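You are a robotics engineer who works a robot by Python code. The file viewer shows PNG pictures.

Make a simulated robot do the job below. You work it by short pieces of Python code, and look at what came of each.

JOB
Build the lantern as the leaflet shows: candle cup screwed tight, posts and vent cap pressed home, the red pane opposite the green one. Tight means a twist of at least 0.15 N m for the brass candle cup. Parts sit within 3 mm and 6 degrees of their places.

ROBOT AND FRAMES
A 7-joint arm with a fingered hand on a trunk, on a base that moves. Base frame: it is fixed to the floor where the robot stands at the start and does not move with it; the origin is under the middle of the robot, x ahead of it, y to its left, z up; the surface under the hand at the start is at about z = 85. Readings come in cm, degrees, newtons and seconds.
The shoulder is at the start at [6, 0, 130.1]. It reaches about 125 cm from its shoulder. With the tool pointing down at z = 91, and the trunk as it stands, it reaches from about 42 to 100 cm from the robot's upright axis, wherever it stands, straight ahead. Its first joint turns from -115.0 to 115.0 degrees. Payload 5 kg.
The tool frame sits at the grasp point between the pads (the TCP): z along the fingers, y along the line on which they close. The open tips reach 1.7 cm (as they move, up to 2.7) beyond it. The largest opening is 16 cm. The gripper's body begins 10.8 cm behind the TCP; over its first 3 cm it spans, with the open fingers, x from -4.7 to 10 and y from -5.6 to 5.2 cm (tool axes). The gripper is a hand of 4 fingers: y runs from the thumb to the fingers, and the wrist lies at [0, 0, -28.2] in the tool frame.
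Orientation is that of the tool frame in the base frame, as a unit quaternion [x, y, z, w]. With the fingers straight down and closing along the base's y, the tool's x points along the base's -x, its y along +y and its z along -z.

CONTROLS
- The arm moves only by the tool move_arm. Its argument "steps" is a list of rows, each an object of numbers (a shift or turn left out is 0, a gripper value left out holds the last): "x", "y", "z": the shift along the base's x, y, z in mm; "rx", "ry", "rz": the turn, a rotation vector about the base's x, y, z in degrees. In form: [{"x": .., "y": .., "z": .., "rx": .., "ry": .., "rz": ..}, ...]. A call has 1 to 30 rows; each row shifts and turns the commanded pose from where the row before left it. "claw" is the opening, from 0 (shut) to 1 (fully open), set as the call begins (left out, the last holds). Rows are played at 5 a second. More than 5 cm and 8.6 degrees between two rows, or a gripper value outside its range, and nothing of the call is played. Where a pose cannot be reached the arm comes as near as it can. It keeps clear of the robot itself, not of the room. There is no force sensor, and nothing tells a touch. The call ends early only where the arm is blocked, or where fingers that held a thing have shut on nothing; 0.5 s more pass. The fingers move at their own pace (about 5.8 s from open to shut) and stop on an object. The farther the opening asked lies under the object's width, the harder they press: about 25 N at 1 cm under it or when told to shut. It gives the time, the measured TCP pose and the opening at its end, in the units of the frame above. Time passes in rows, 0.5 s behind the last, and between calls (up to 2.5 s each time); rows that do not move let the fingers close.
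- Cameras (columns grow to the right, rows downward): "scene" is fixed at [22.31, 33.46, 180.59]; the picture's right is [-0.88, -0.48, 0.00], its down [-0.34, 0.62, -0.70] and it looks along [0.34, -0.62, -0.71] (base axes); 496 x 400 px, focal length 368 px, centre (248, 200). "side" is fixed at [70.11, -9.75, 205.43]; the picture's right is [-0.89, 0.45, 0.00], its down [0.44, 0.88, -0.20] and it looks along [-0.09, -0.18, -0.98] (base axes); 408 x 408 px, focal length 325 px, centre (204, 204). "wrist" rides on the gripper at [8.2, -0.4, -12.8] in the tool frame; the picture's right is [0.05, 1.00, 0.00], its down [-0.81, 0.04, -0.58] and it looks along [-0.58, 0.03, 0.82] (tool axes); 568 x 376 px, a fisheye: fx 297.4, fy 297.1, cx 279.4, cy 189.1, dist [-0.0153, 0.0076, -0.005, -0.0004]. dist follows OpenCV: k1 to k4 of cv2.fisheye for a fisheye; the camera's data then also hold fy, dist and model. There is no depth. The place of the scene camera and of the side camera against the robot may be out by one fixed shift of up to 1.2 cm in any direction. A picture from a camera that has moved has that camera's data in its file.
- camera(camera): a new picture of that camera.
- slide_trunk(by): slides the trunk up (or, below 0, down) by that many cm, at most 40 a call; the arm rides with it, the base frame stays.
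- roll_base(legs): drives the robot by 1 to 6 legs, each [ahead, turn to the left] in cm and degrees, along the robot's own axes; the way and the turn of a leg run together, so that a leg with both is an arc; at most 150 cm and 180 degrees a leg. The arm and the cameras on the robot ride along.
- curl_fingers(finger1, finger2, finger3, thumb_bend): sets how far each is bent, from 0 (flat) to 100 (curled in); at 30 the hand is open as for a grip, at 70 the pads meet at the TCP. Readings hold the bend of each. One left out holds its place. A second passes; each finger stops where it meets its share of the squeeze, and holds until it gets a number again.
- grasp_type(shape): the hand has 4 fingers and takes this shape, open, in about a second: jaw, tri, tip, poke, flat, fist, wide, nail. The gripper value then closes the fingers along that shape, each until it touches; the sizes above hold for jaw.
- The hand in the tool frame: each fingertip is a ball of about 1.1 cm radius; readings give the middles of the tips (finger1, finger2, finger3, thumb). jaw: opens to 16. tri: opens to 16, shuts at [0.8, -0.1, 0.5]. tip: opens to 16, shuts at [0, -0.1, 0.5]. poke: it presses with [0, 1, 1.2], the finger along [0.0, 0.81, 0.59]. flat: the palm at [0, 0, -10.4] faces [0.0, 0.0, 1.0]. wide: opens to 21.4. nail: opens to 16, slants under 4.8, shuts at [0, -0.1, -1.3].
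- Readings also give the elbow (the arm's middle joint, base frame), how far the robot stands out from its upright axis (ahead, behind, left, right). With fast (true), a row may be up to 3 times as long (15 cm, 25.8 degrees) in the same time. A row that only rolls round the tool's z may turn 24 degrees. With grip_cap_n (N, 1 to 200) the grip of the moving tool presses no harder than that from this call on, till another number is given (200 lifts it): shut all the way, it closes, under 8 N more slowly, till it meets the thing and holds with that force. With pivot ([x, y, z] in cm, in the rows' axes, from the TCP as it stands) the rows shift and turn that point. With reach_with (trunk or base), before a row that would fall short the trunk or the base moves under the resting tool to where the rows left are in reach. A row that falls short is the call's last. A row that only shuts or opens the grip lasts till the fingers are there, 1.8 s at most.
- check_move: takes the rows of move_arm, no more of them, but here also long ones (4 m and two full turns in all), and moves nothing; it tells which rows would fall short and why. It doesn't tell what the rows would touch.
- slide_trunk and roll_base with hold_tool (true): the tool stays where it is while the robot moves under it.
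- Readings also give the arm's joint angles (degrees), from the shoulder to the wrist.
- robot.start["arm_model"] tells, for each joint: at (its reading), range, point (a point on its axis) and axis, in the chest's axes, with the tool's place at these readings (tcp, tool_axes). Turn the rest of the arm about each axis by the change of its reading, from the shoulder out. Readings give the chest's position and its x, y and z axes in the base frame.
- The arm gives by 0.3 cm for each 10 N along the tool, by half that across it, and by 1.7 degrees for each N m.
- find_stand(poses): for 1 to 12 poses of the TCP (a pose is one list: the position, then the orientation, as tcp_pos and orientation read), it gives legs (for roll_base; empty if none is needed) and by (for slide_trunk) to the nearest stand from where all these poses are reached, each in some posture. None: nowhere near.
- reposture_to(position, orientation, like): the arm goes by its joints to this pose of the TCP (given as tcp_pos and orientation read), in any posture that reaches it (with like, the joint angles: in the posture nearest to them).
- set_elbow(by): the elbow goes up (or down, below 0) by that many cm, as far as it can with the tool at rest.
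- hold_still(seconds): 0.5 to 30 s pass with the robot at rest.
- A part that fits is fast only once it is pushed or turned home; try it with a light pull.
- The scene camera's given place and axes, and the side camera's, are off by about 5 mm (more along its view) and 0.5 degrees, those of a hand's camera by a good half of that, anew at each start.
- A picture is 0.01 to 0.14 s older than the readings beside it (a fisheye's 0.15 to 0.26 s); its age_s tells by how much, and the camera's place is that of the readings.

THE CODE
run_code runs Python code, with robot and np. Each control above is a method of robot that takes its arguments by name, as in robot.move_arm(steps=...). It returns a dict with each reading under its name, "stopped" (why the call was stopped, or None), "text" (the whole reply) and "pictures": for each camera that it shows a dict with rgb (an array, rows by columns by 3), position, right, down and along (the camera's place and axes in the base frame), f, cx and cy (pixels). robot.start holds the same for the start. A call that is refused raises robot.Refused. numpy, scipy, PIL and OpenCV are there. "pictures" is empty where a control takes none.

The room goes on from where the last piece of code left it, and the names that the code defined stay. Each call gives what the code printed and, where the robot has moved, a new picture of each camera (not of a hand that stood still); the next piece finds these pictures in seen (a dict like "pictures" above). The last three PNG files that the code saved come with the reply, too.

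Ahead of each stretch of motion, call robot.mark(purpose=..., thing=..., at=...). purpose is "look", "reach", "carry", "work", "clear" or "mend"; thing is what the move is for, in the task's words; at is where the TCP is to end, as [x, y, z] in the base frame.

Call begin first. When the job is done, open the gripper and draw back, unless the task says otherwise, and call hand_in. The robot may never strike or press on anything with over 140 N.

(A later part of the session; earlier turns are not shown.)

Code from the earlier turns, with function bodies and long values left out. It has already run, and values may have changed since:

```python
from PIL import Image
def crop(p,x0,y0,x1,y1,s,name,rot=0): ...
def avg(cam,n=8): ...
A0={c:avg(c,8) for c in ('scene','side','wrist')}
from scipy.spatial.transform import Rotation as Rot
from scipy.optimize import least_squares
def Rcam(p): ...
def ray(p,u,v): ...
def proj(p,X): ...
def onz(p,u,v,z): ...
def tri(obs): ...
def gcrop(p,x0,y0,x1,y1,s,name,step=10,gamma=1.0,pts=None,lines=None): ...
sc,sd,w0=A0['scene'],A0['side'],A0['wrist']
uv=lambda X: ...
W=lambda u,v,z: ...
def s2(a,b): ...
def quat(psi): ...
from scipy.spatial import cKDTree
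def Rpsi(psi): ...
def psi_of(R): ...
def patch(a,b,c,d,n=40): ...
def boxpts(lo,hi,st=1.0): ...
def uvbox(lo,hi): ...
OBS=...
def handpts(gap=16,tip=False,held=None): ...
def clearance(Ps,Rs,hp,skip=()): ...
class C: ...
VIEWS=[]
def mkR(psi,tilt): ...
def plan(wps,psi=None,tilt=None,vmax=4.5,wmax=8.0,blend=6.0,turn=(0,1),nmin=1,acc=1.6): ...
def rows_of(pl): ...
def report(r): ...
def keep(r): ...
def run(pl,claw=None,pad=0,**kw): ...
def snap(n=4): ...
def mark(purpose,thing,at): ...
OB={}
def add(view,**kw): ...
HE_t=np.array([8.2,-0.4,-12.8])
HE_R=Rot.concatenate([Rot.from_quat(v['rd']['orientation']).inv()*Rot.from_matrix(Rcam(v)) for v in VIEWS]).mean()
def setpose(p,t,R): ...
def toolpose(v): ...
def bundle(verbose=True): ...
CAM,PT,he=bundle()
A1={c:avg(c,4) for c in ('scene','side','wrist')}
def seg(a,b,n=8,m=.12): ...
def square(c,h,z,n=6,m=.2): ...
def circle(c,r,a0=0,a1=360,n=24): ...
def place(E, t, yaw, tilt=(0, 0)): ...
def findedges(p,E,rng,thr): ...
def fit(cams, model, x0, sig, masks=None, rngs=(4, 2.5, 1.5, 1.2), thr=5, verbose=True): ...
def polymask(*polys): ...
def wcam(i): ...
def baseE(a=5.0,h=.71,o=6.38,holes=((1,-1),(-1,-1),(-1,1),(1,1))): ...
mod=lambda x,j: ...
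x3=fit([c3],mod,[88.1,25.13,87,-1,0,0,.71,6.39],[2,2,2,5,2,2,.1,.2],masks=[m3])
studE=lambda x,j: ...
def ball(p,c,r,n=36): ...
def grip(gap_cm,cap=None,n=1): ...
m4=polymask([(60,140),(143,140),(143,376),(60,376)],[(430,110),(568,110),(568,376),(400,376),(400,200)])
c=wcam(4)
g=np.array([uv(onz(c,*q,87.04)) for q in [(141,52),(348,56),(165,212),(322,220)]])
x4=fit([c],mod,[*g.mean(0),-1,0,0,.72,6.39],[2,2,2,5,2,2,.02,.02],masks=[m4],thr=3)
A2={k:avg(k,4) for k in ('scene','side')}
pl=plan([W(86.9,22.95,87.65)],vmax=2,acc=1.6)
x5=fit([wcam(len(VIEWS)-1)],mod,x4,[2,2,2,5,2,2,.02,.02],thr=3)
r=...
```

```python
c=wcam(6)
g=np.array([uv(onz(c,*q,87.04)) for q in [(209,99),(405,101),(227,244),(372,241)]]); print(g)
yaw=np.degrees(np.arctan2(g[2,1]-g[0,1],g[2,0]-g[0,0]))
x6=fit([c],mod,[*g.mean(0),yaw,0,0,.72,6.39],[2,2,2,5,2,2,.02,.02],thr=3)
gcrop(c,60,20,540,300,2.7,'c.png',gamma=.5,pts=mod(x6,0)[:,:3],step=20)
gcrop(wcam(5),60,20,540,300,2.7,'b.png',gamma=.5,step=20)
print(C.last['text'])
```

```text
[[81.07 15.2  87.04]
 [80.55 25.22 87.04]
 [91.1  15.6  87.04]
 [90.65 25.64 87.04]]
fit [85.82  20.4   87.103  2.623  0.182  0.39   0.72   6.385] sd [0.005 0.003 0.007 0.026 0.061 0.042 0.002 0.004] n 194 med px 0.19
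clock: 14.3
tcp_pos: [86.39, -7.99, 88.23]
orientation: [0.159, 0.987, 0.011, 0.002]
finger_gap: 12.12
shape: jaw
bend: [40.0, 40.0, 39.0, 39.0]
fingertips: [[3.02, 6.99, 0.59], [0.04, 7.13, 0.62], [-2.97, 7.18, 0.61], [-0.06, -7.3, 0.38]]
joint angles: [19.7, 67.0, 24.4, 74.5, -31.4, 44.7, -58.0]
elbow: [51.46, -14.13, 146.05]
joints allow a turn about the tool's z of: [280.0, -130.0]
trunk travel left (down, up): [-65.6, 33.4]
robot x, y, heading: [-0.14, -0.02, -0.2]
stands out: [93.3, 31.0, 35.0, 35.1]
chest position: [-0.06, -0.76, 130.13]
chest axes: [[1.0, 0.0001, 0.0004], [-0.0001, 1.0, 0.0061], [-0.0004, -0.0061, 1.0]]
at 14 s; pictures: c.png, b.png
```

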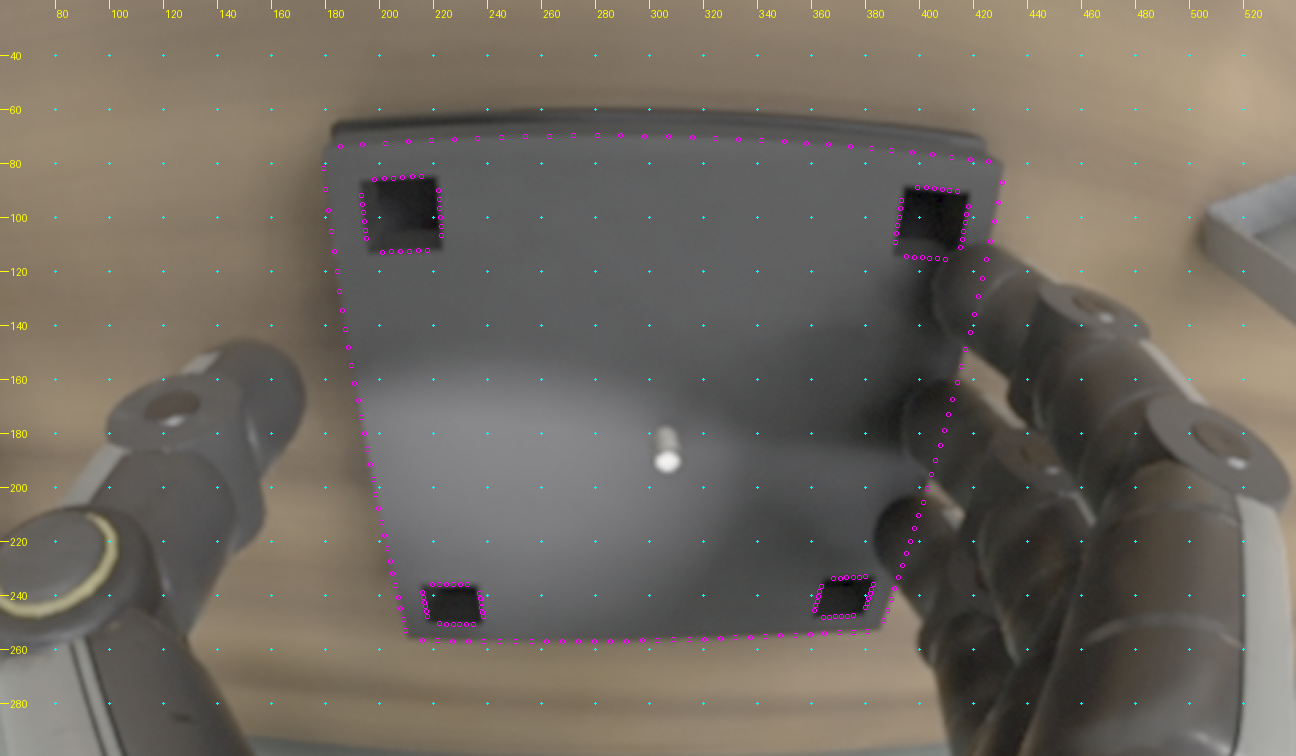

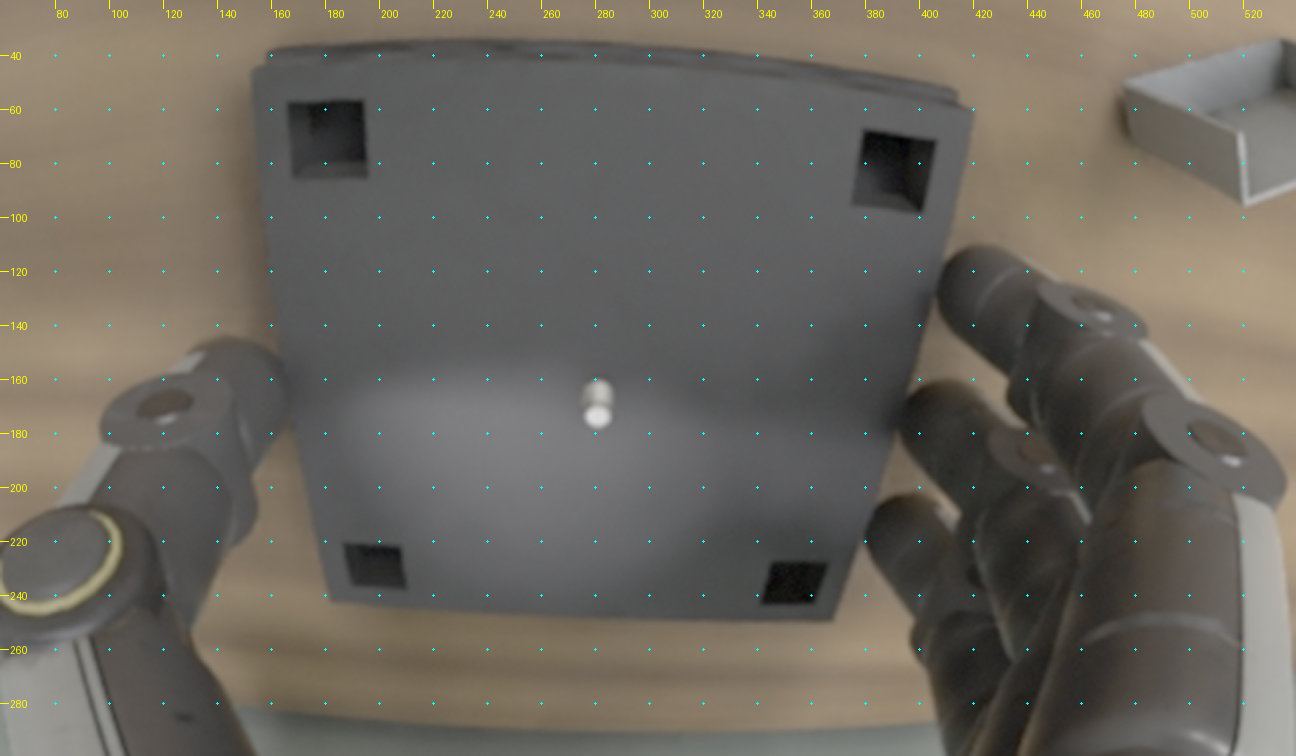

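```python
mark('clear','lantern base',W(85,18,98))
r=run(plan([W(84.6,19.2,90),W(85,18,98)],vmax=3,acc=1.0,blend=2),claw=1.0)
mark('reach','candle cup',W(63,-30,89.5))
r=robot.grasp_type(shape='tip'); keep(r); report(r); print(r['text'])
p=snap(4); x7=fit([wcam(len(VIEWS)-1)],mod,x6,[2,2,2,5,2,2,.02,.02],thr=3,rngs=(5,2.5,1.5,1.2))
```

```text
t 16.0 stop None | tcp uv [84.76 18.17 98.03] cmd [85. 18. 98.] err [-0.24  0.17  0.03] roterr(uvz) [0.34 0.05 0.05] psi -18.0 gap 16.01 q [21.5, 59.5, 26.9, 76.4, -30.2, 51.0, -59.1]
t 16.9 stop None | tcp uv [84.79 18.16 98.05] cmd [85. 18. 98.] err [-0.21  0.16  0.05] roterr(uvz) [0.34 0.05 0.05] psi -18.0 gap 15.96 q [21.5, 59.6, 26.9, 76.4, -30.2, 51.1, -59.1]
clock: 16.9
tcp_pos: [86.25, -8.93, 98.05]
orientation: [0.156, 0.988, 0.003, 0.0]
finger_gap: 15.96
shape: tip
bend: [4.0, 30.0, 4.0, 26.0]
fingertips: [[3.08, 12.21, -1.23], [0.03, 9.11, 0.65], [-3.05, 12.11, -1.15], [0.02, -9.31, 0.4]]
joint angles: [21.5, 59.6, 26.9, 76.4, -30.2, 51.1, -59.1]
elbow: [48.69, -14.62, 152.11]
trunk travel left (down, up): [-65.6, 33.4]
robot x, y, heading: [-0.14, -0.02, -0.2]
stands out: [94.4, 31.0, 35.0, 35.1]
chest position: [0.09, -0.89, 130.17]
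chest axes: [[1.0, 0.0, 0.0001], [0.0, 1.0, 0.0066], [-0.0001, -0.0066, 1.0]]
view 7 cam in tool [  8.1   -0.34 -12.75] [-0.5766  0.0284  0.8165]
fit [85.726 20.353 87.151  2.471  0.078  0.439  0.705  6.388] sd [0.006 0.005 0.017 0.036 0.115 0.091 0.003 0.005] n 213 med px 0.11
at 17 s; pictures: scene, wrist, side
```

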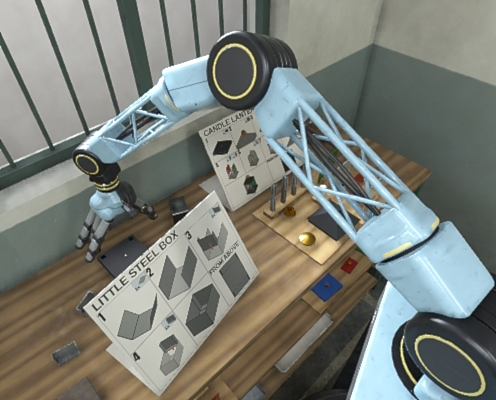

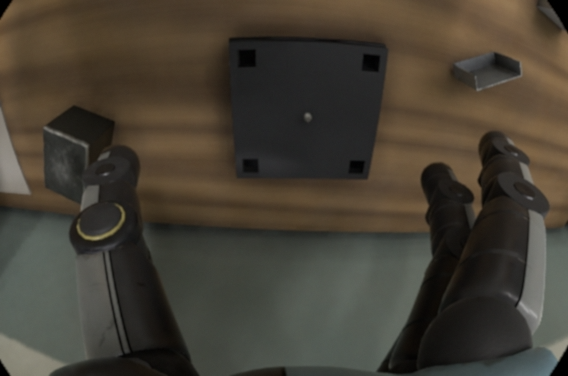

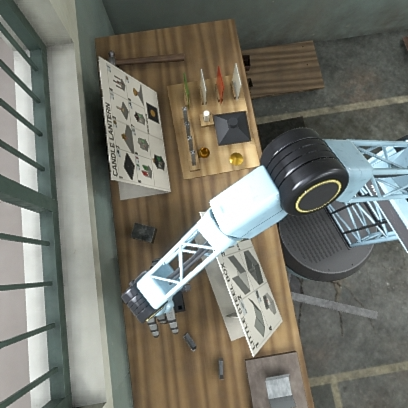

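```python
def s3(a,b): return uv(tri([(CAM['sc'],a[0]/2.5-.5,a[1]/2.5-.5),(CAM['sd'],b[0]/3-.5,b[1]/3-.5)])[0])
LL=[s3(*q) for q in [((497,327),(333,540)),((719,219),(296,170)),((775,397),(470,277)),((582,528),(512,576))]]
SL=[s3(*q) for q in [((209,768),(761,1068)),((535,477),(598,637)),((648,686),(718,633)),((399,989),(848,964))]]
print(LL,SL)
OBS['lantern leaflet']=patch(*LL); OBS['steel leaflet']=patch(*SL)
OBS['wall']=patch((100.4,-80,85),(100.4,60,85),(100.4,60,111),(100.4,-80,111),100)
OBS['box']=uvbox((85,-7,85),(94.5,1.5,90.5)); OBS['endpiece']=uvbox((76.5,33,85),(81,40,90))
OBS['posts']=np.vstack([uvbox((*(uv(PT[k])[:2]-.7),86),(*(uv(PT[k])[:2]+.7),99.6)) for k in('p1','p2','p3','p4')])
OBS['panes']=uvbox((46.2,-58.7,86),(66.4,-49,98.2)); OBS['candle']=uvbox((59.2,-44.2,86),(61.2,-42.2,93.3)); OBS['chimney']=uvbox((49.4,-39.6,86),(52.4,-36.6,93))
TREE={k:cKDTree(v) for k,v in OBS.items()}
pl=plan([W(82,-12,108),W(62.5,-30,104.5)],psi=2,blend=14,vmax=4.5,turn=(.4,1))
cl=clearance(pl['Ps'],pl['Rs'],handpts(12,tip=True)); print(len(pl['Ps']),cl)
if min(cl.values())>2.5:
    r=run(pl,claw=4.6/16,pad=2); print(r['bend'],r['fingertips'])
    p=snap(6); gcrop(p,0,0,568,376,2.2,'a.png',step=20)
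```

```text
[array([ 93.4 , -16.99, 111.66]), array([ 93.43, -59.69, 110.62]), array([ 78.07, -59.02,  85.57]), array([ 78.2 , -17.02,  85.68])] [array([ 60.67,  38.08, 112.18]), array([ 68.88,  -2.93, 111.59]), array([53.75, -5.74, 85.11]), array([45.96, 35.32, 85.87])]
16 {'steel leaflet': 1.1, 'lantern leaflet': 3.2, 'wall': 10.5, 'window': 18.6, 'box': 8.1, 'endpiece': 8.5, 'posts': 3.2, 'panes': 10.7, 'candle': 9.9, 'chimney': 12.4}
at 17 s; pictures: none, as the robot has not moved
```

```python
best=[]
hp=handpts(12,tip=True)
for u in (80,82,84,86):
  for v in (-13,-17,-21):
    for z in (108,111):
      pl=plan([W(u,v,z),W(62.5,-30,104.5)],psi=2,blend=14,vmax=4.5,turn=(.5,1))
      cl=clearance(pl['Ps'],pl['Rs'],hp); best.append((min(cl['steel leaflet'],cl['lantern leaflet']),u,v,z))
best.sort(reverse=True); print(best[:8])
_,u,v,z=best[0]
pl=plan([W(u,v,z),W(62.5,-30,104.5)],psi=2,blend=14,vmax=4.5,turn=(.5,1))
cl=clearance(pl['Ps'],pl['Rs'],hp); print(len(pl['Ps']),cl)
if min(cl.values())>2.5:
    r=run(pl,claw=4.6/16,pad=2); print(r['bend'],r['fingertips'])
    p=snap(6); gcrop(p,0,0,568,376,2.2,'a.png',step=20)
```

```text
[(3.7, 80, -21, 111), (3.4, 82, -17, 111), (2.9, 84, -13, 111), (2.7, 80, -21, 108), (2.4, 82, -17, 108), (2.3, 84, -13, 108), (2.1, 82, -21, 111), (2.1, 80, -17, 111)]
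16 {'steel leaflet': 3.7, 'lantern leaflet': 3.7, 'wall': 10.5, 'window': 18.6, 'box': 8.2, 'endpiece': 8.6, 'posts': 3.2, 'panes': 10.7, 'candle': 9.9, 'chimney': 12.4}
t 20.9 stop None | tcp uv [ 62.42 -29.91 104.75] cmd [ 62.5 -30.  104.5] err [-0.08  0.09  0.25] roterr(uvz) [ 0.04 -0.11 -0.05] psi 2.0 gap 4.53 q [72.3, 41.5, 34.0, 106.9, -34.1, 41.7, -110.8]
[1.0, 59.0, 3.0, 59.0] [[2.98, 12.5, -1.51], [-0.01, 3.31, 0.61], [-2.93, 12.24, -1.27], [0.0, -3.64, 0.34]]
view 8 cam in tool [  8.2   -0.38 -13.04] [-0.5782  0.0308  0.8154]
at 21 s; pictures: scene, wrist, side, a.png
```

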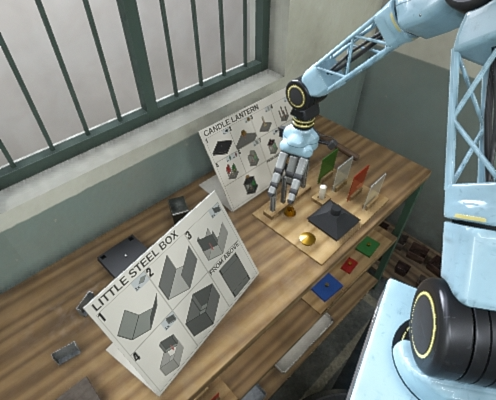

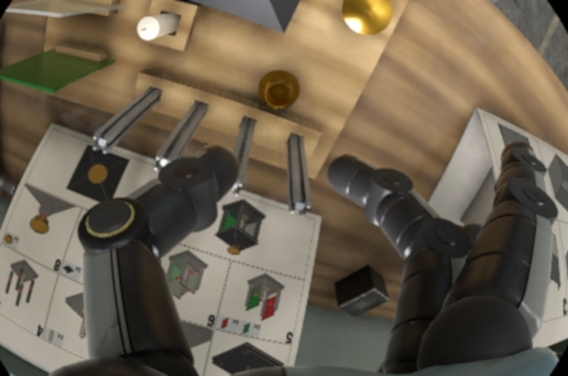

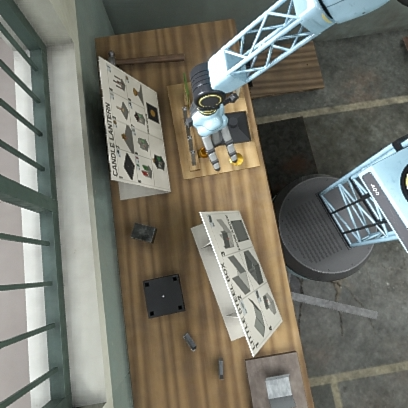

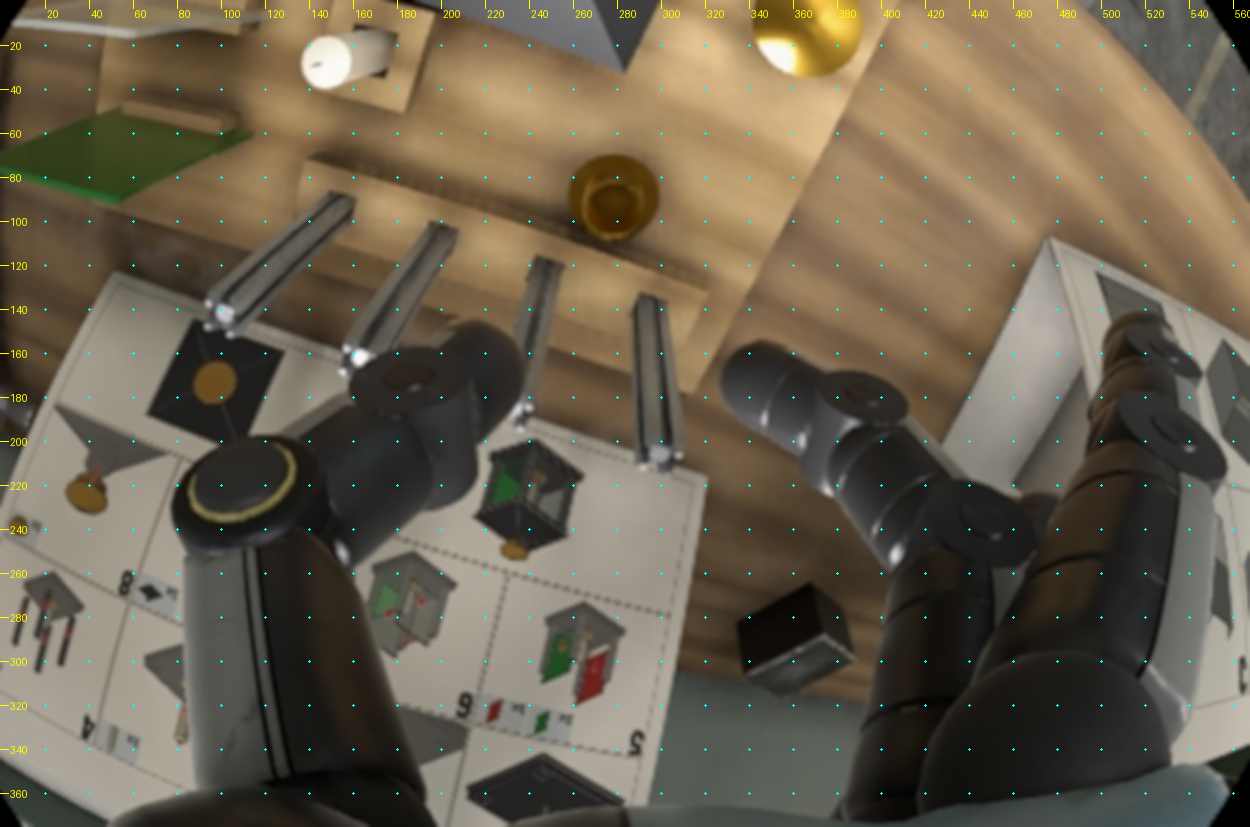

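```python
gcrop(VIEWS[8],80,0,330,225,5,'a.png')
I=[gcrop(VIEWS[8],250,62,306,118,10,None,gamma=.7),gcrop(VIEWS[0],270,196,326,252,10,None,gamma=.7)]
A3={k:avg(k,6) for k in ('scene','side')}
J=[gcrop(A0['scene'],275,198,303,226,20,None,gamma=.7,step=5),gcrop(A0['side'],190,138,218,166,20,None,gamma=.7,step=5)]
Image.fromarray(np.vstack([np.hstack(I),np.hstack(J)])).save('b.png')
crop(VIEWS[8],0,110,330,376,4,'c.png',rot=2)
```

```text
at 21 s; pictures: a.png, b.png, c.png
```

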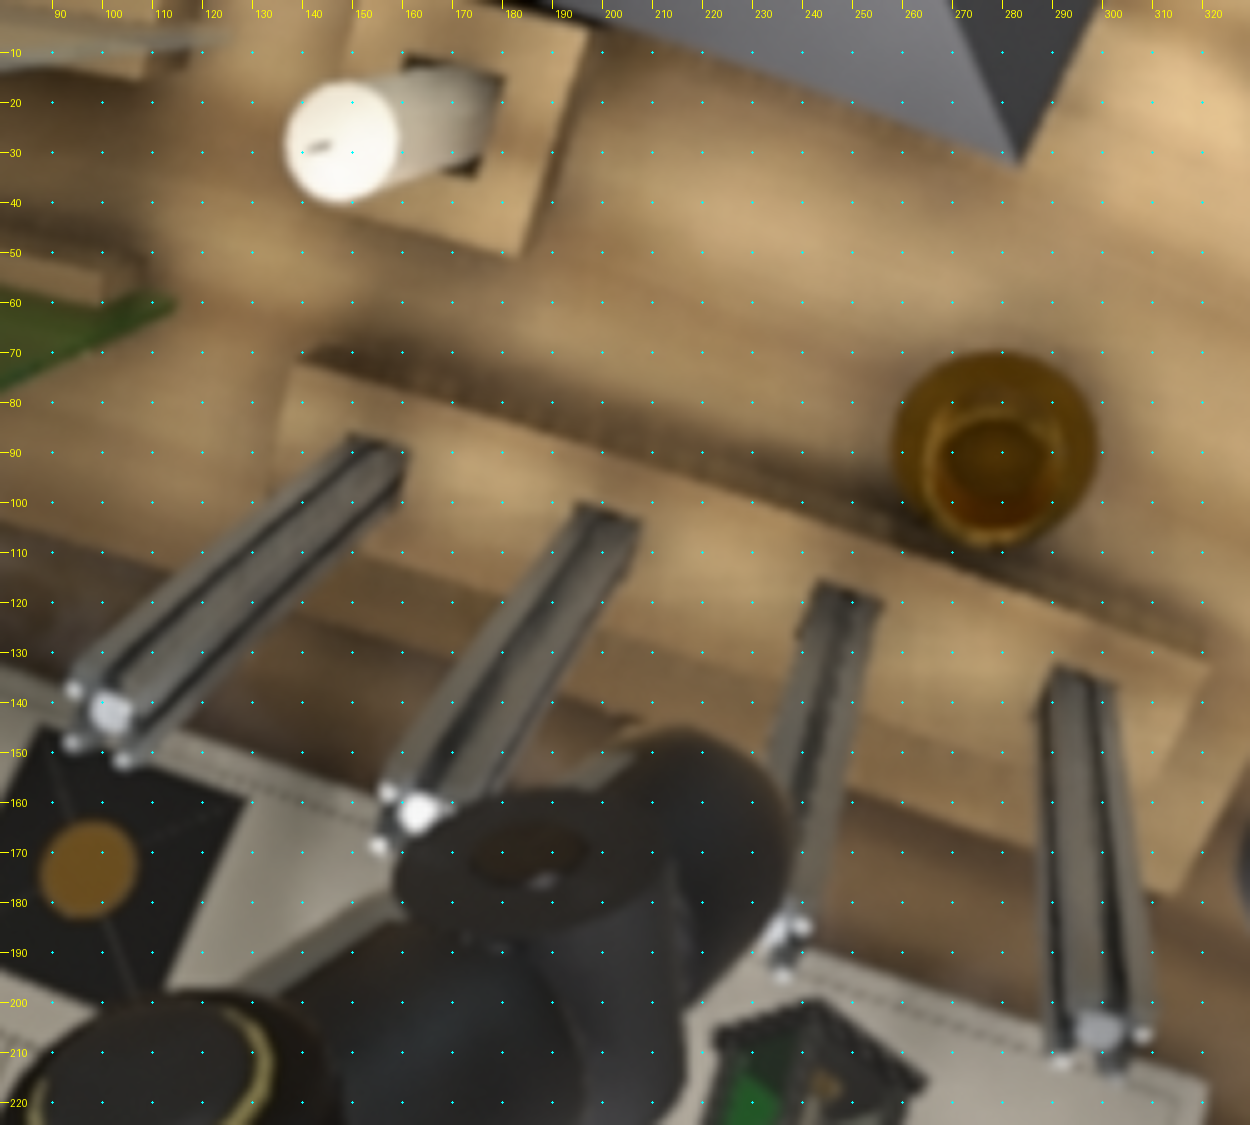

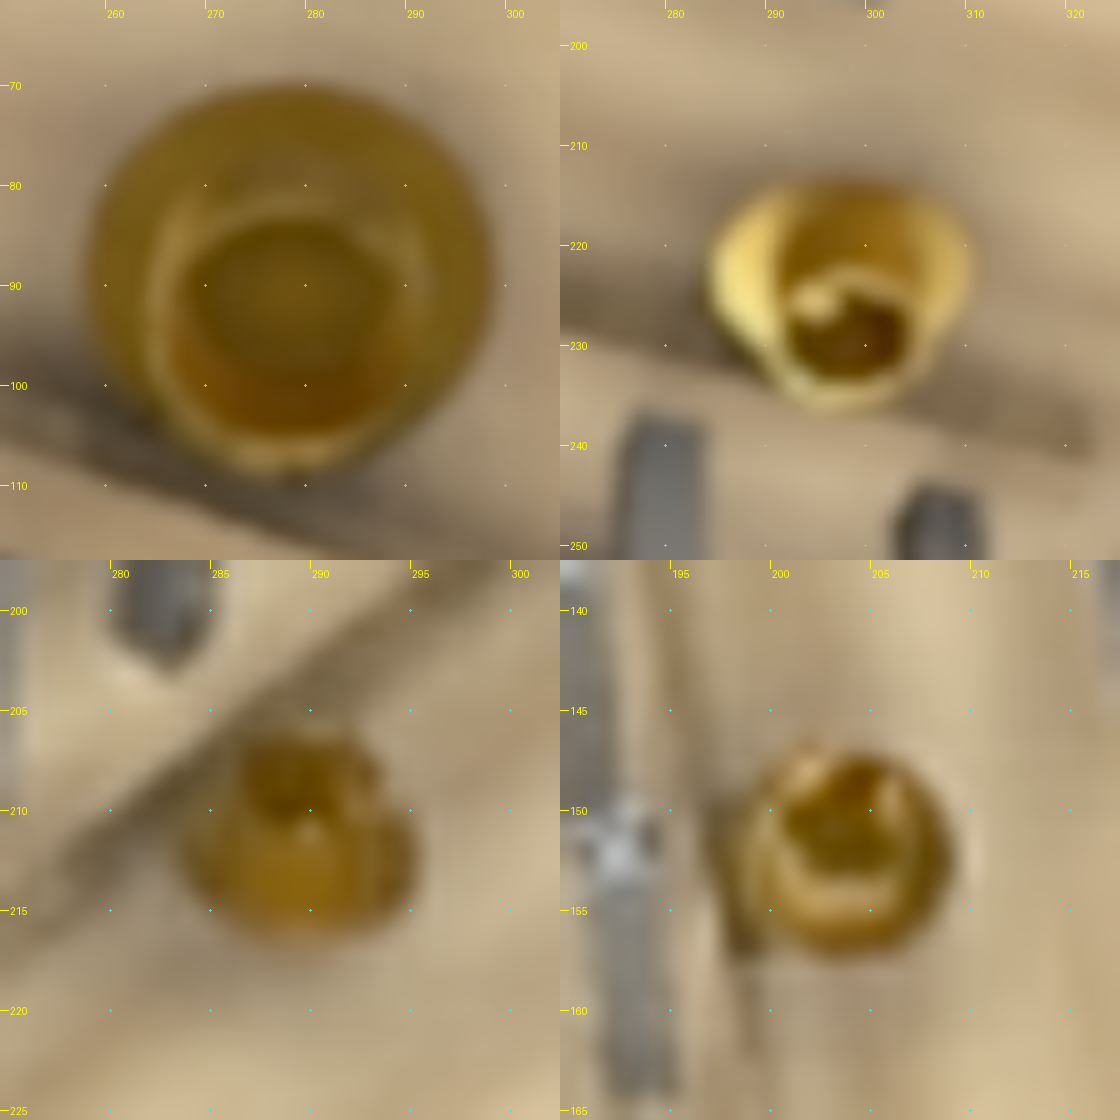

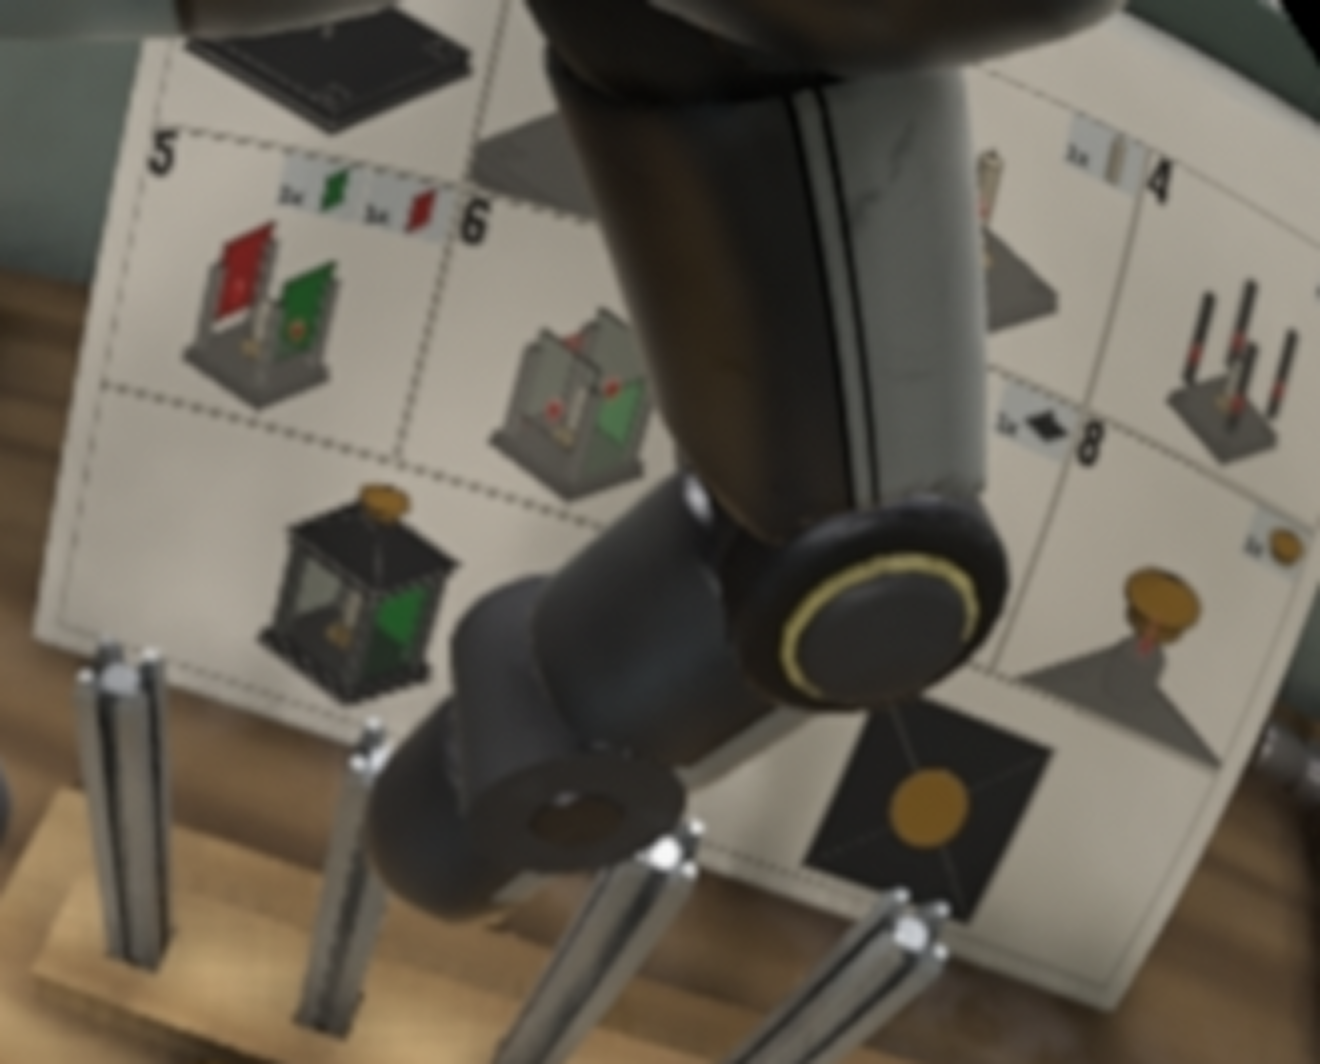

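```python
add(8,p1=(299.3,205.5),p3=(162.9,162.1),p4=(101.7,141.9),candle=(147.7,27.7),roofBL=(283.3,32.9),trayBL=(314.9,178.1),cup=(278,94.7),gL=(52.7,91.8))
def addbase(i,x,tag,cam=None):
    c=wcam(i) if cam is None else cam
    E=place(np.array([[5*a,5*b,0,1,0,0] for a,b in((1,-1),(-1,-1),(-1,1),(1,1))],float),x[:3],x[3],x[4:6])
    for k,q in enumerate(proj(c,E[:,:3])): OB.setdefault(tag+str(k),{})[i]=tuple(q)
addbase(4,x4,'B'); addbase(5,x5,'B'); addbase(6,x6,'C'); addbase(7,x7,'C')
CAM,PT,he=bundle()
cs=[CAM[8],CAM[0],CAM[1]]
def cupm(x,j):
    if j==0: E=[circle((0,0,x[2]),x[3],50,310,30),circle((0,0,x[4]),x[6],0,360,20),circle((0,0,x[4]),x[5],-110,60,12)]
    if j==1: E=[circle((0,0,x[2]),x[3],70,310,24),circle((0,0,x[4]),x[6],0,360,14),circle((0,0,x[4]),x[5],-40,70,8)]
    if j==2: E=[circle((0,0,x[2]),x[3],0,360,30)]
    return place(np.vstack(E),[x[0],x[1],0],0)
xc=fit(cs,cupm,[*uv(PT['cup'])[:2],87.2,2.05,89.1,1.3,1.05],[1,1,1,.3,1,.2,.2],rngs=(1.5,1.2,1,1))
I=[gcrop(cs[0],250,62,306,118,10,None,gamma=.7,pts=cupm(xc,0)[:,:3]),gcrop(cs[1],270,196,326,252,10,None,gamma=.7,pts=cupm(xc,1)[:,:3])]
Image.fromarray(np.hstack(I)).save('b.png')
```

```text
rms px 0.21
[[ 0.46  0.36 -0.21  0.35  0.07 -0.25]
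 [ 0.43  1.53  0.02 -0.16 -0.28 -0.42]
 [-0.17 -0.18 -0.02  0.19 -0.05 -0.04]
 [ 0.05  0.03 -0.03  0.02 -0.03  0.03]
 [-0.02 -0.18  0.02 -0.04  0.02 -0.  ]
 [-0.01  0.03  0.    0.01  0.   -0.  ]
 [ 0.01 -0.   -0.03  0.01  0.01  0.01]
 [-0.01  0.    0.03 -0.   -0.01 -0.01]
 [-0.05 -0.01 -0.    0.    0.   -0.01]
 [ 0.05  0.01  0.    0.   -0.02  0.01]
 [-0.02  0.06  0.01 -0.03  0.03 -0.01]]
he sd [0.23 0.23 0.24 0.22 0.17 0.15]
trayBL [ 72.5  -20.89  85.91] [0.26 0.26 0.31]
trayFL [ 42.9  -21.8   85.57] [0.28 0.33 0.42]
trayFR [ 43.88 -61.59  85.91] [0.28 0.35 0.47]
roofBL [ 57.4  -31.79  87.4 ] [0.25 0.26 0.28]
roofFL [ 44.69 -31.6   87.26] [0.27 0.27 0.3 ]
roofFR [ 44.5  -44.39  87.28] [0.27 0.27 0.32]
roofBR [ 57.34 -44.63  87.28] [0.26 0.26 0.3 ]
chim [ 51.04 -38.09  92.81] [0.26 0.25 0.29]
candle [ 60.24 -43.22  92.64] [0.25 0.25 0.28]
p1 [ 67.82 -26.07  99.44] [0.24 0.24 0.27]
p2 [ 67.99 -31.54  99.45] [0.24 0.24 0.28]
p3 [ 68.16 -37.08  99.37] [0.24 0.24 0.28]
p4 [ 68.25 -42.53  99.41] [0.24 0.24 0.28]
cap [ 51.79 -25.33  88.53] [0.26 0.27 0.3 ]
cup [ 63.2  -29.9   89.06] [0.25 0.25 0.29]
gL [ 66.17 -49.02  97.88] [0.25 0.25 0.28]
gR [ 66.24 -57.89  98.12] [0.25 0.38 0.43]
c1L [ 59.65 -49.17  97.87] [0.25 0.24 0.28]
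c1R [ 59.84 -58.36  97.88] [0.26 0.37 0.44]
rL [ 53.04 -49.27  98.  ] [0.26 0.25 0.29]
rR [ 53.26 -58.57  97.66] [0.28 0.38 0.42]
c2L [ 46.54 -49.39  98.16] [0.27 0.25 0.33]
c2R [ 46.78 -58.51  98.07] [0.26 0.29 0.36]
stud [90.75 29.37 86.96] [0.29 0.26 0.45]
h1 [95.49 24.22 86.99] [0.3  0.27 0.44]
h2 [85.54 24.4  86.86] [0.26 0.26 0.38]
h3 [85.7  34.44 87.02] [0.27 0.27 0.38]
h4 [95.64 34.19 87.1 ] [0.32 0.26 0.42]
trayBR [ 73.63 -60.76  86.01] [0.27 0.47 0.63]
B0 [92.15 17.8  86.66] [0.53 0.51 0.7 ]
B1 [81.88 17.99 86.72] [0.24 0.38 0.69]
B2 [82.08 28.27 86.68] [0.3  0.28 0.69]
B3 [92.38 28.08 86.61] [0.69 0.24 0.71]
C0 [91.11 15.65 87.03] [0.31 0.26 0.37]
C1 [81.06 15.23 87.2 ] [0.25 0.26 0.44]
C2 [80.67 25.26 87.03] [0.27 0.26 0.42]
C3 [90.68 25.67 87.04] [0.34 0.24 0.37]
fit [ 63.255 -29.848  87.163   2.185  88.871   1.19    1.179] sd [0.012 0.007 0.037 0.006 0.035 0.011 0.01 ] n 131 med px 0.2
at 21 s; pictures: b.png
```

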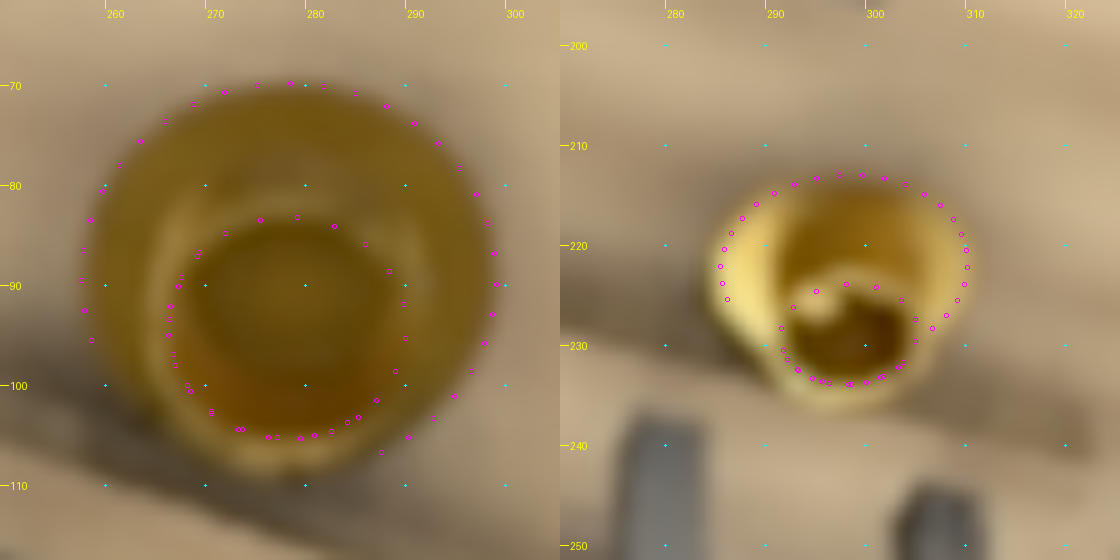

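```python
def tcam(p,h=None):   # the wrist camera in the tool frame
    h=he if h is None else h
    return setpose(p,HE_t+h[:3],Rot.from_rotvec(np.radians(h[3:6]))*HE_R)
def arc(p,c,r,a0,a1,n=14):
    d=c-p['position']; D=np.linalg.norm(d); d=d/D; a=np.cross(p['down'],d); a/=np.linalg.norm(a); b=np.cross(a,d)   # a right, b up
    an=np.radians(np.linspace(a0,a1,n))[:,None]; rr=r*np.sqrt(1-(r/D)**2)
    return np.hstack([c-d*r*r/D+rr*(np.cos(an)*a+np.sin(an)*b),-np.sin(an)*a+np.cos(an)*b])
ims=[]
for vi,k,a0,a1 in [(8,3,-35,110),(8,1,70,220),(2,3,-10,125),(2,0,60,190),(2,1,80,190),(2,2,85,190),(7,1,50,190),(6,3,-30,115)]:
    p=tcam(VIEWS[vi]); c0=np.array(VIEWS[vi]['rd']['fingertips'][k])
    m=lambda x,j:arc(p,c0+np.array([x[0],x[1],0]),x[2],a0,a1)
    print(vi,k,end=' '); x=fit([p],m,[0,0,1.2 if k==3 else .9],[.5,.5,.5],thr=3,rngs=(4,2.5,1.5))
    q=proj(p,c0).astype(int); ims.append(np.array(gcrop(p,q[0]-35,q[1]-35,q[0]+35,q[1]+35,4.5,None,gamma=.6,pts=np.vstack([m(x,0)[:,:3],c0]))))
Image.fromarray(np.vstack([np.hstack(ims[:4]),np.hstack(ims[4:])])).save('a.png')
```

```text
8 3 fit [-0.245 -0.062  1.339] sd [0.02  0.032 0.026] n 13 med px 0.16
8 1 fit [-0.213  0.14   1.027] sd [0.019 0.021 0.018] n 14 med px 0.21
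2 3 fit [-0.19  -0.184  1.338] sd [0.026 0.025 0.021] n 14 med px 0.12
2 0 fit [-0.16   0.236  1.032] sd [0.02  0.027 0.021] n 14 med px 0.1
2 1 fit [-0.226  0.246  1.023] sd [0.028 0.04  0.031] n 14 med px 0.07
2 2 fit [-0.322  0.265  0.982] sd [0.038 0.047 0.037] n 14 med px 0.06
7 1 fit [-0.352  0.252  1.096] sd [0.024 0.024 0.02 ] n 14 med px 0.1
6 3 fit [-0.186 -0.034  1.281] sd [0.018 0.02  0.016] n 14 med px 0.11
at 21 s; pictures: a.png
```

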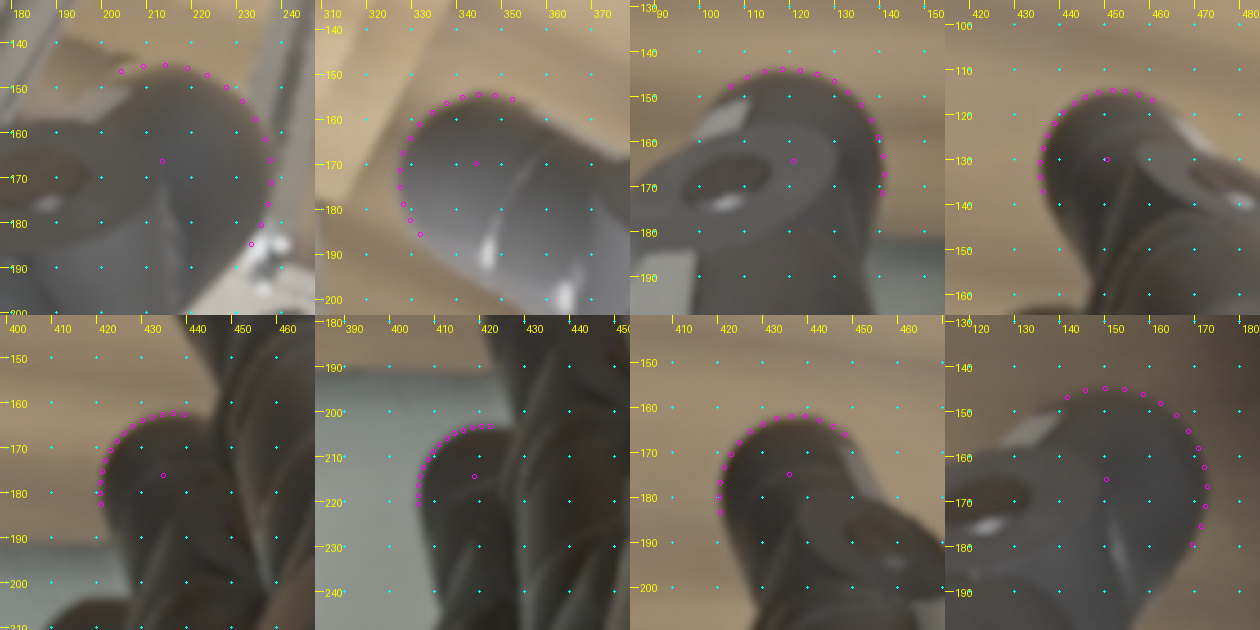

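```python
TIPOB=[]
def addtip(vi,k,a0,a1):
    p=tcam(VIEWS[vi]); c0=np.array(VIEWS[vi]['rd']['fingertips'][k]); c0[0]=[3,0,-3,0][k]
    m=lambda x,j:arc(p,c0+np.array([x[0],x[1],0]),x[2],a0,a1)
    x=fit([p],m,[-.1,0,1.32 if k==3 else 1.04],[.5,.5,.02],thr=3,rngs=(4,2.5,1.5),verbose=False)
    TIPOB.append((c0,proj(p,c0+np.array([x[0],x[1],0]))))
for a in [(8,3,-35,110),(8,1,70,220),(2,3,-10,125),(2,0,60,190),(2,1,80,190),(2,2,85,190),(7,1,50,190),(6,3,-30,115)]: addtip(*a)
def bundle(verbose=True,show=None):
    names=[k for k in OB if len(OB[k])>1]; vs=sorted({c for k in names for c in OB[k] if not isinstance(c,str)})
    base={'sc':sc,'sd':sd}; tp={i:toolpose(VIEWS[i]) for i in vs}
    def cams(x):
        o={}
        for j,c in enumerate(('sc','sd')):
            o[c]=setpose(base[c],base[c]['position']+x[6*j:6*j+3],Rot.from_rotvec(np.radians(x[6*j+3:6*j+6]))*Rot.from_matrix(Rcam(base[c])))
        for j,i in enumerate(vs):
            t,R=tp[i]; y=x[18+6*j:24+6*j]; R=Rot.from_rotvec(np.radians(y[3:]))*R; t=t+y[:3]
            o[i]=setpose(VIEWS[i],t+R.apply(HE_t+x[12:15]),R*Rot.from_rotvec(np.radians(x[15:18]))*HE_R)
        return o
    n0=18+6*len(vs); c0=cams(np.zeros(n0))
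    X0=np.array([tri([(c0[c],*q) for c,q in OB[k].items()])[0] for k in names])
    sig=np.r_[[.9]*3,[.5]*3,[.9]*3,[.5]*3,[.3]*3,[.3]*3,([.08]*3+[.12]*3)*len(vs)]
    idx={c:[i for i,k in enumerate(names) if c in OB[k]] for c in c0}; ob={c:np.array([OB[names[i]][c] for i in idx[c]]) for c in c0}
    T3=np.array([a for a,b in TIPOB]); T2=np.array([b for a,b in TIPOB])
    sq=[[names.index(t+str(k)) for k in range(4)] for t in 'BCDEFGH' if t+'0' in names]
    def res(x):
        c=cams(x); X=x[n0:].reshape(-1,3)
        ex=[np.r_[(np.linalg.norm(X[q]-X[np.roll(q,1)],axis=1)-10)/.02,(X[q][:,2]-X[q][:,2].mean())/.01] for q in sq]
        return np.concatenate([x[:n0]/sig]+[((proj(c[k],X[idx[k]])-ob[k])/.4).ravel() for k in c]+[((proj(tcam(VIEWS[0],x[12:18]),T3)-T2)/1.1).ravel()]+ex)
    s=least_squares(res,np.r_[np.zeros(n0),X0.ravel()],loss='soft_l1',f_scale=2)
    x=s.x; X=x[n0:].reshape(-1,3); sd_=np.sqrt(np.diag(np.linalg.inv(s.jac.T@s.jac)))
    if verbose:
        print('rms',(np.sqrt(np.mean(s.fun[n0:]**2))).round(2),vs); print(x[:n0].reshape(-1,6).round(2)); print('he sd',sd_[12:18].round(2))
        for i,k in enumerate(names):
            if show is None or k in show: print(k,uv(X[i]),sd_[n0+3*i:n0+3*i+3].round(2))
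    return cams(x),dict(zip(names,X)),x[12:18]
CAM,PT,he=bundle()
cs=[CAM[8],CAM[0],CAM[1]]
xc=fit(cs,cupm,[*uv(PT['cup'])[:2],86.9,2.2,88.7,1.4,1.12],[1,1,1,.3,1,.02,.05],rngs=(1.5,1.2,1,1))
```

```text
rms 0.51 [0, 1, 2, 4, 5, 6, 7, 8]
[[ 0.38  0.28 -0.47  0.35  0.06 -0.23]
 [ 0.32  1.5  -0.24 -0.17 -0.31 -0.4 ]
 [-0.07 -0.23  0.27  0.21 -0.18 -0.08]
 [ 0.04  0.02 -0.05  0.02 -0.    0.03]
 [-0.03 -0.18  0.02 -0.03  0.02 -0.01]
 [-0.    0.03  0.01  0.01 -0.   -0.01]
 [-0.01 -0.03 -0.04 -0.   -0.01  0.01]
 [ 0.01  0.03  0.04 -0.   -0.03 -0.01]
 [-0.04 -0.02  0.01 -0.01 -0.03 -0.03]
 [ 0.04  0.02 -0.01  0.   -0.02  0.03]
 [-0.02  0.06  0.02 -0.03  0.04 -0.01]]
he sd [0.05 0.06 0.05 0.16 0.13 0.12]
trayBL [ 72.49 -20.95  85.67] [0.12 0.11 0.19]
trayFL [ 42.87 -21.87  85.31] [0.13 0.21 0.36]
trayFR [ 43.87 -61.65  85.66] [0.13 0.25 0.41]
roofBL [ 57.39 -31.86  87.13] [0.09 0.09 0.16]
roofFL [ 44.67 -31.68  86.99] [0.1  0.11 0.19]
roofFR [ 44.49 -44.47  87.01] [0.11 0.11 0.23]
roofBR [ 57.33 -44.7   87.01] [0.1  0.11 0.18]
chim [ 51.02 -38.16  92.53] [0.11 0.09 0.18]
candle [ 60.22 -43.29  92.38] [0.09 0.09 0.15]
p1 [ 67.78 -26.13  99.19] [0.1  0.08 0.13]
p2 [ 67.96 -31.6   99.21] [0.1  0.08 0.14]
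p3 [ 68.13 -37.14  99.13] [0.1  0.09 0.14]
p4 [ 68.22 -42.59  99.16] [0.09 0.1  0.13]
cap [ 51.77 -25.4   88.26] [0.11 0.11 0.19]
cup [ 63.19 -29.97  88.81] [0.1  0.09 0.16]
gL [ 66.15 -49.08  97.63] [0.1  0.11 0.14]
gR [ 66.23 -57.95  97.86] [0.11 0.31 0.35]
c1L [ 59.63 -49.24  97.6 ] [0.09 0.1  0.14]
c1R [ 59.82 -58.42  97.63] [0.11 0.3  0.36]
rL [ 53.02 -49.34  97.73] [0.12 0.11 0.18]
rR [ 53.25 -58.63  97.4 ] [0.14 0.31 0.35]
c2L [ 46.51 -49.47  97.88] [0.12 0.11 0.24]
c2R [ 46.76 -58.59  97.78] [0.12 0.18 0.27]
stud [90.71 29.31 86.72] [0.17 0.1  0.39]
h1 [95.45 24.16 86.74] [0.2  0.14 0.37]
h2 [85.5  24.34 86.61] [0.11 0.11 0.3 ]
h3 [85.65 34.37 86.77] [0.13 0.11 0.29]
h4 [95.59 34.14 86.85] [0.22 0.11 0.35]
trayBR [ 73.62 -60.78  85.84] [0.15 0.41 0.56]
B0 [91.75 17.91 86.77] [0.07 0.07 0.08]
B1 [81.75 18.08 86.77] [0.07 0.07 0.08]
B2 [81.93 28.09 86.77] [0.07 0.07 0.08]
B3 [91.92 27.9  86.77] [0.07 0.07 0.08]
C0 [91.01 15.61 86.84] [0.08 0.07 0.08]
C1 [81.02 15.16 86.84] [0.07 0.07 0.08]
C2 [80.58 25.16 86.84] [0.08 0.07 0.08]
C3 [90.57 25.6  86.84] [0.08 0.07 0.08]
fit [ 63.24  -29.92   86.926   2.183  88.633   1.433   1.174] sd [0.013 0.008 0.037 0.006 0.044 0.014 0.01 ] n 123 med px 0.2
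at 21 s; pictures: none, as the robot has not moved
```

```python
def mkR(psi,tilt): return Rpsi(psi)*Rot.from_rotvec(np.radians(tilt))   # tilt is in the tool frame
def camtool(c):
    R=Rot.from_matrix(Rcam(c))*(Rot.from_rotvec(np.radians(he[3:]))*HE_R).inv(); return c['position']-R.apply(HE_t+he[:3]),R
for i in CAM:
    if not isinstance(i,str):
        t,R=camtool(CAM[i]); print(i,uv(t-VIEWS[i]['cp']),uv(np.degrees((R*VIEWS[i]['cR'].inv()).as_rotvec())))
t,R=camtool(CAM[8]); off=t-C.p
mark('reach','candle cup',W(xc[0],xc[1],88.7))
tgt=W(xc[0],xc[1]+.03,92.3)-off
r=run(plan([W(62.7,-30.05,98),tgt],psi=-8,tilt=(-2,-4,0),vmax=3,acc=1.2,blend=4,turn=(0,.7)),pad=1)
p=snap(6); c=wcam(len(VIEWS)-1)
gcrop(c,180,60,380,230,6,'a.png',gamma=.7,pts=cupm(xc,0)[:,:3])
```

```text
0 [0.01 0.06 0.13] [ 0.13 -0.05  0.03]
1 [0.11 0.06 0.13] [0.1  0.19 0.13]
2 [0.03 0.21 0.35] [-0.   -0.05  0.03]
4 [-0.16  0.17  0.44] [-0.21 -0.02 -0.01]
5 [0.01 0.2  0.11] [0.1  0.06 0.05]
6 [0.18 0.54 0.6 ] [ 1.26 -0.1  -0.3 ]
7 [-0.13  0.21  0.02] [0.27 0.02 0.09]
8 [-0.12  0.16  0.4 ] [ 0.04 -0.14 -0.07]
t 22.6 stop None | tcp uv [ 63.37 -29.76  92.03] cmd [ 63.36 -30.05  91.9 ] err [0.01 0.29 0.13] roterr(uvz) [-0.03  0.11  0.08] psi -8.0 gap 4.57 q [67.7, 52.0, 25.7, 105.8, -36.1, 28.0, -101.1]
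view 9 cam in tool [  8.34  -0.53 -12.84] [-0.5778  0.0305  0.8156]
at 23 s; pictures: scene, wrist, side, a.png
```

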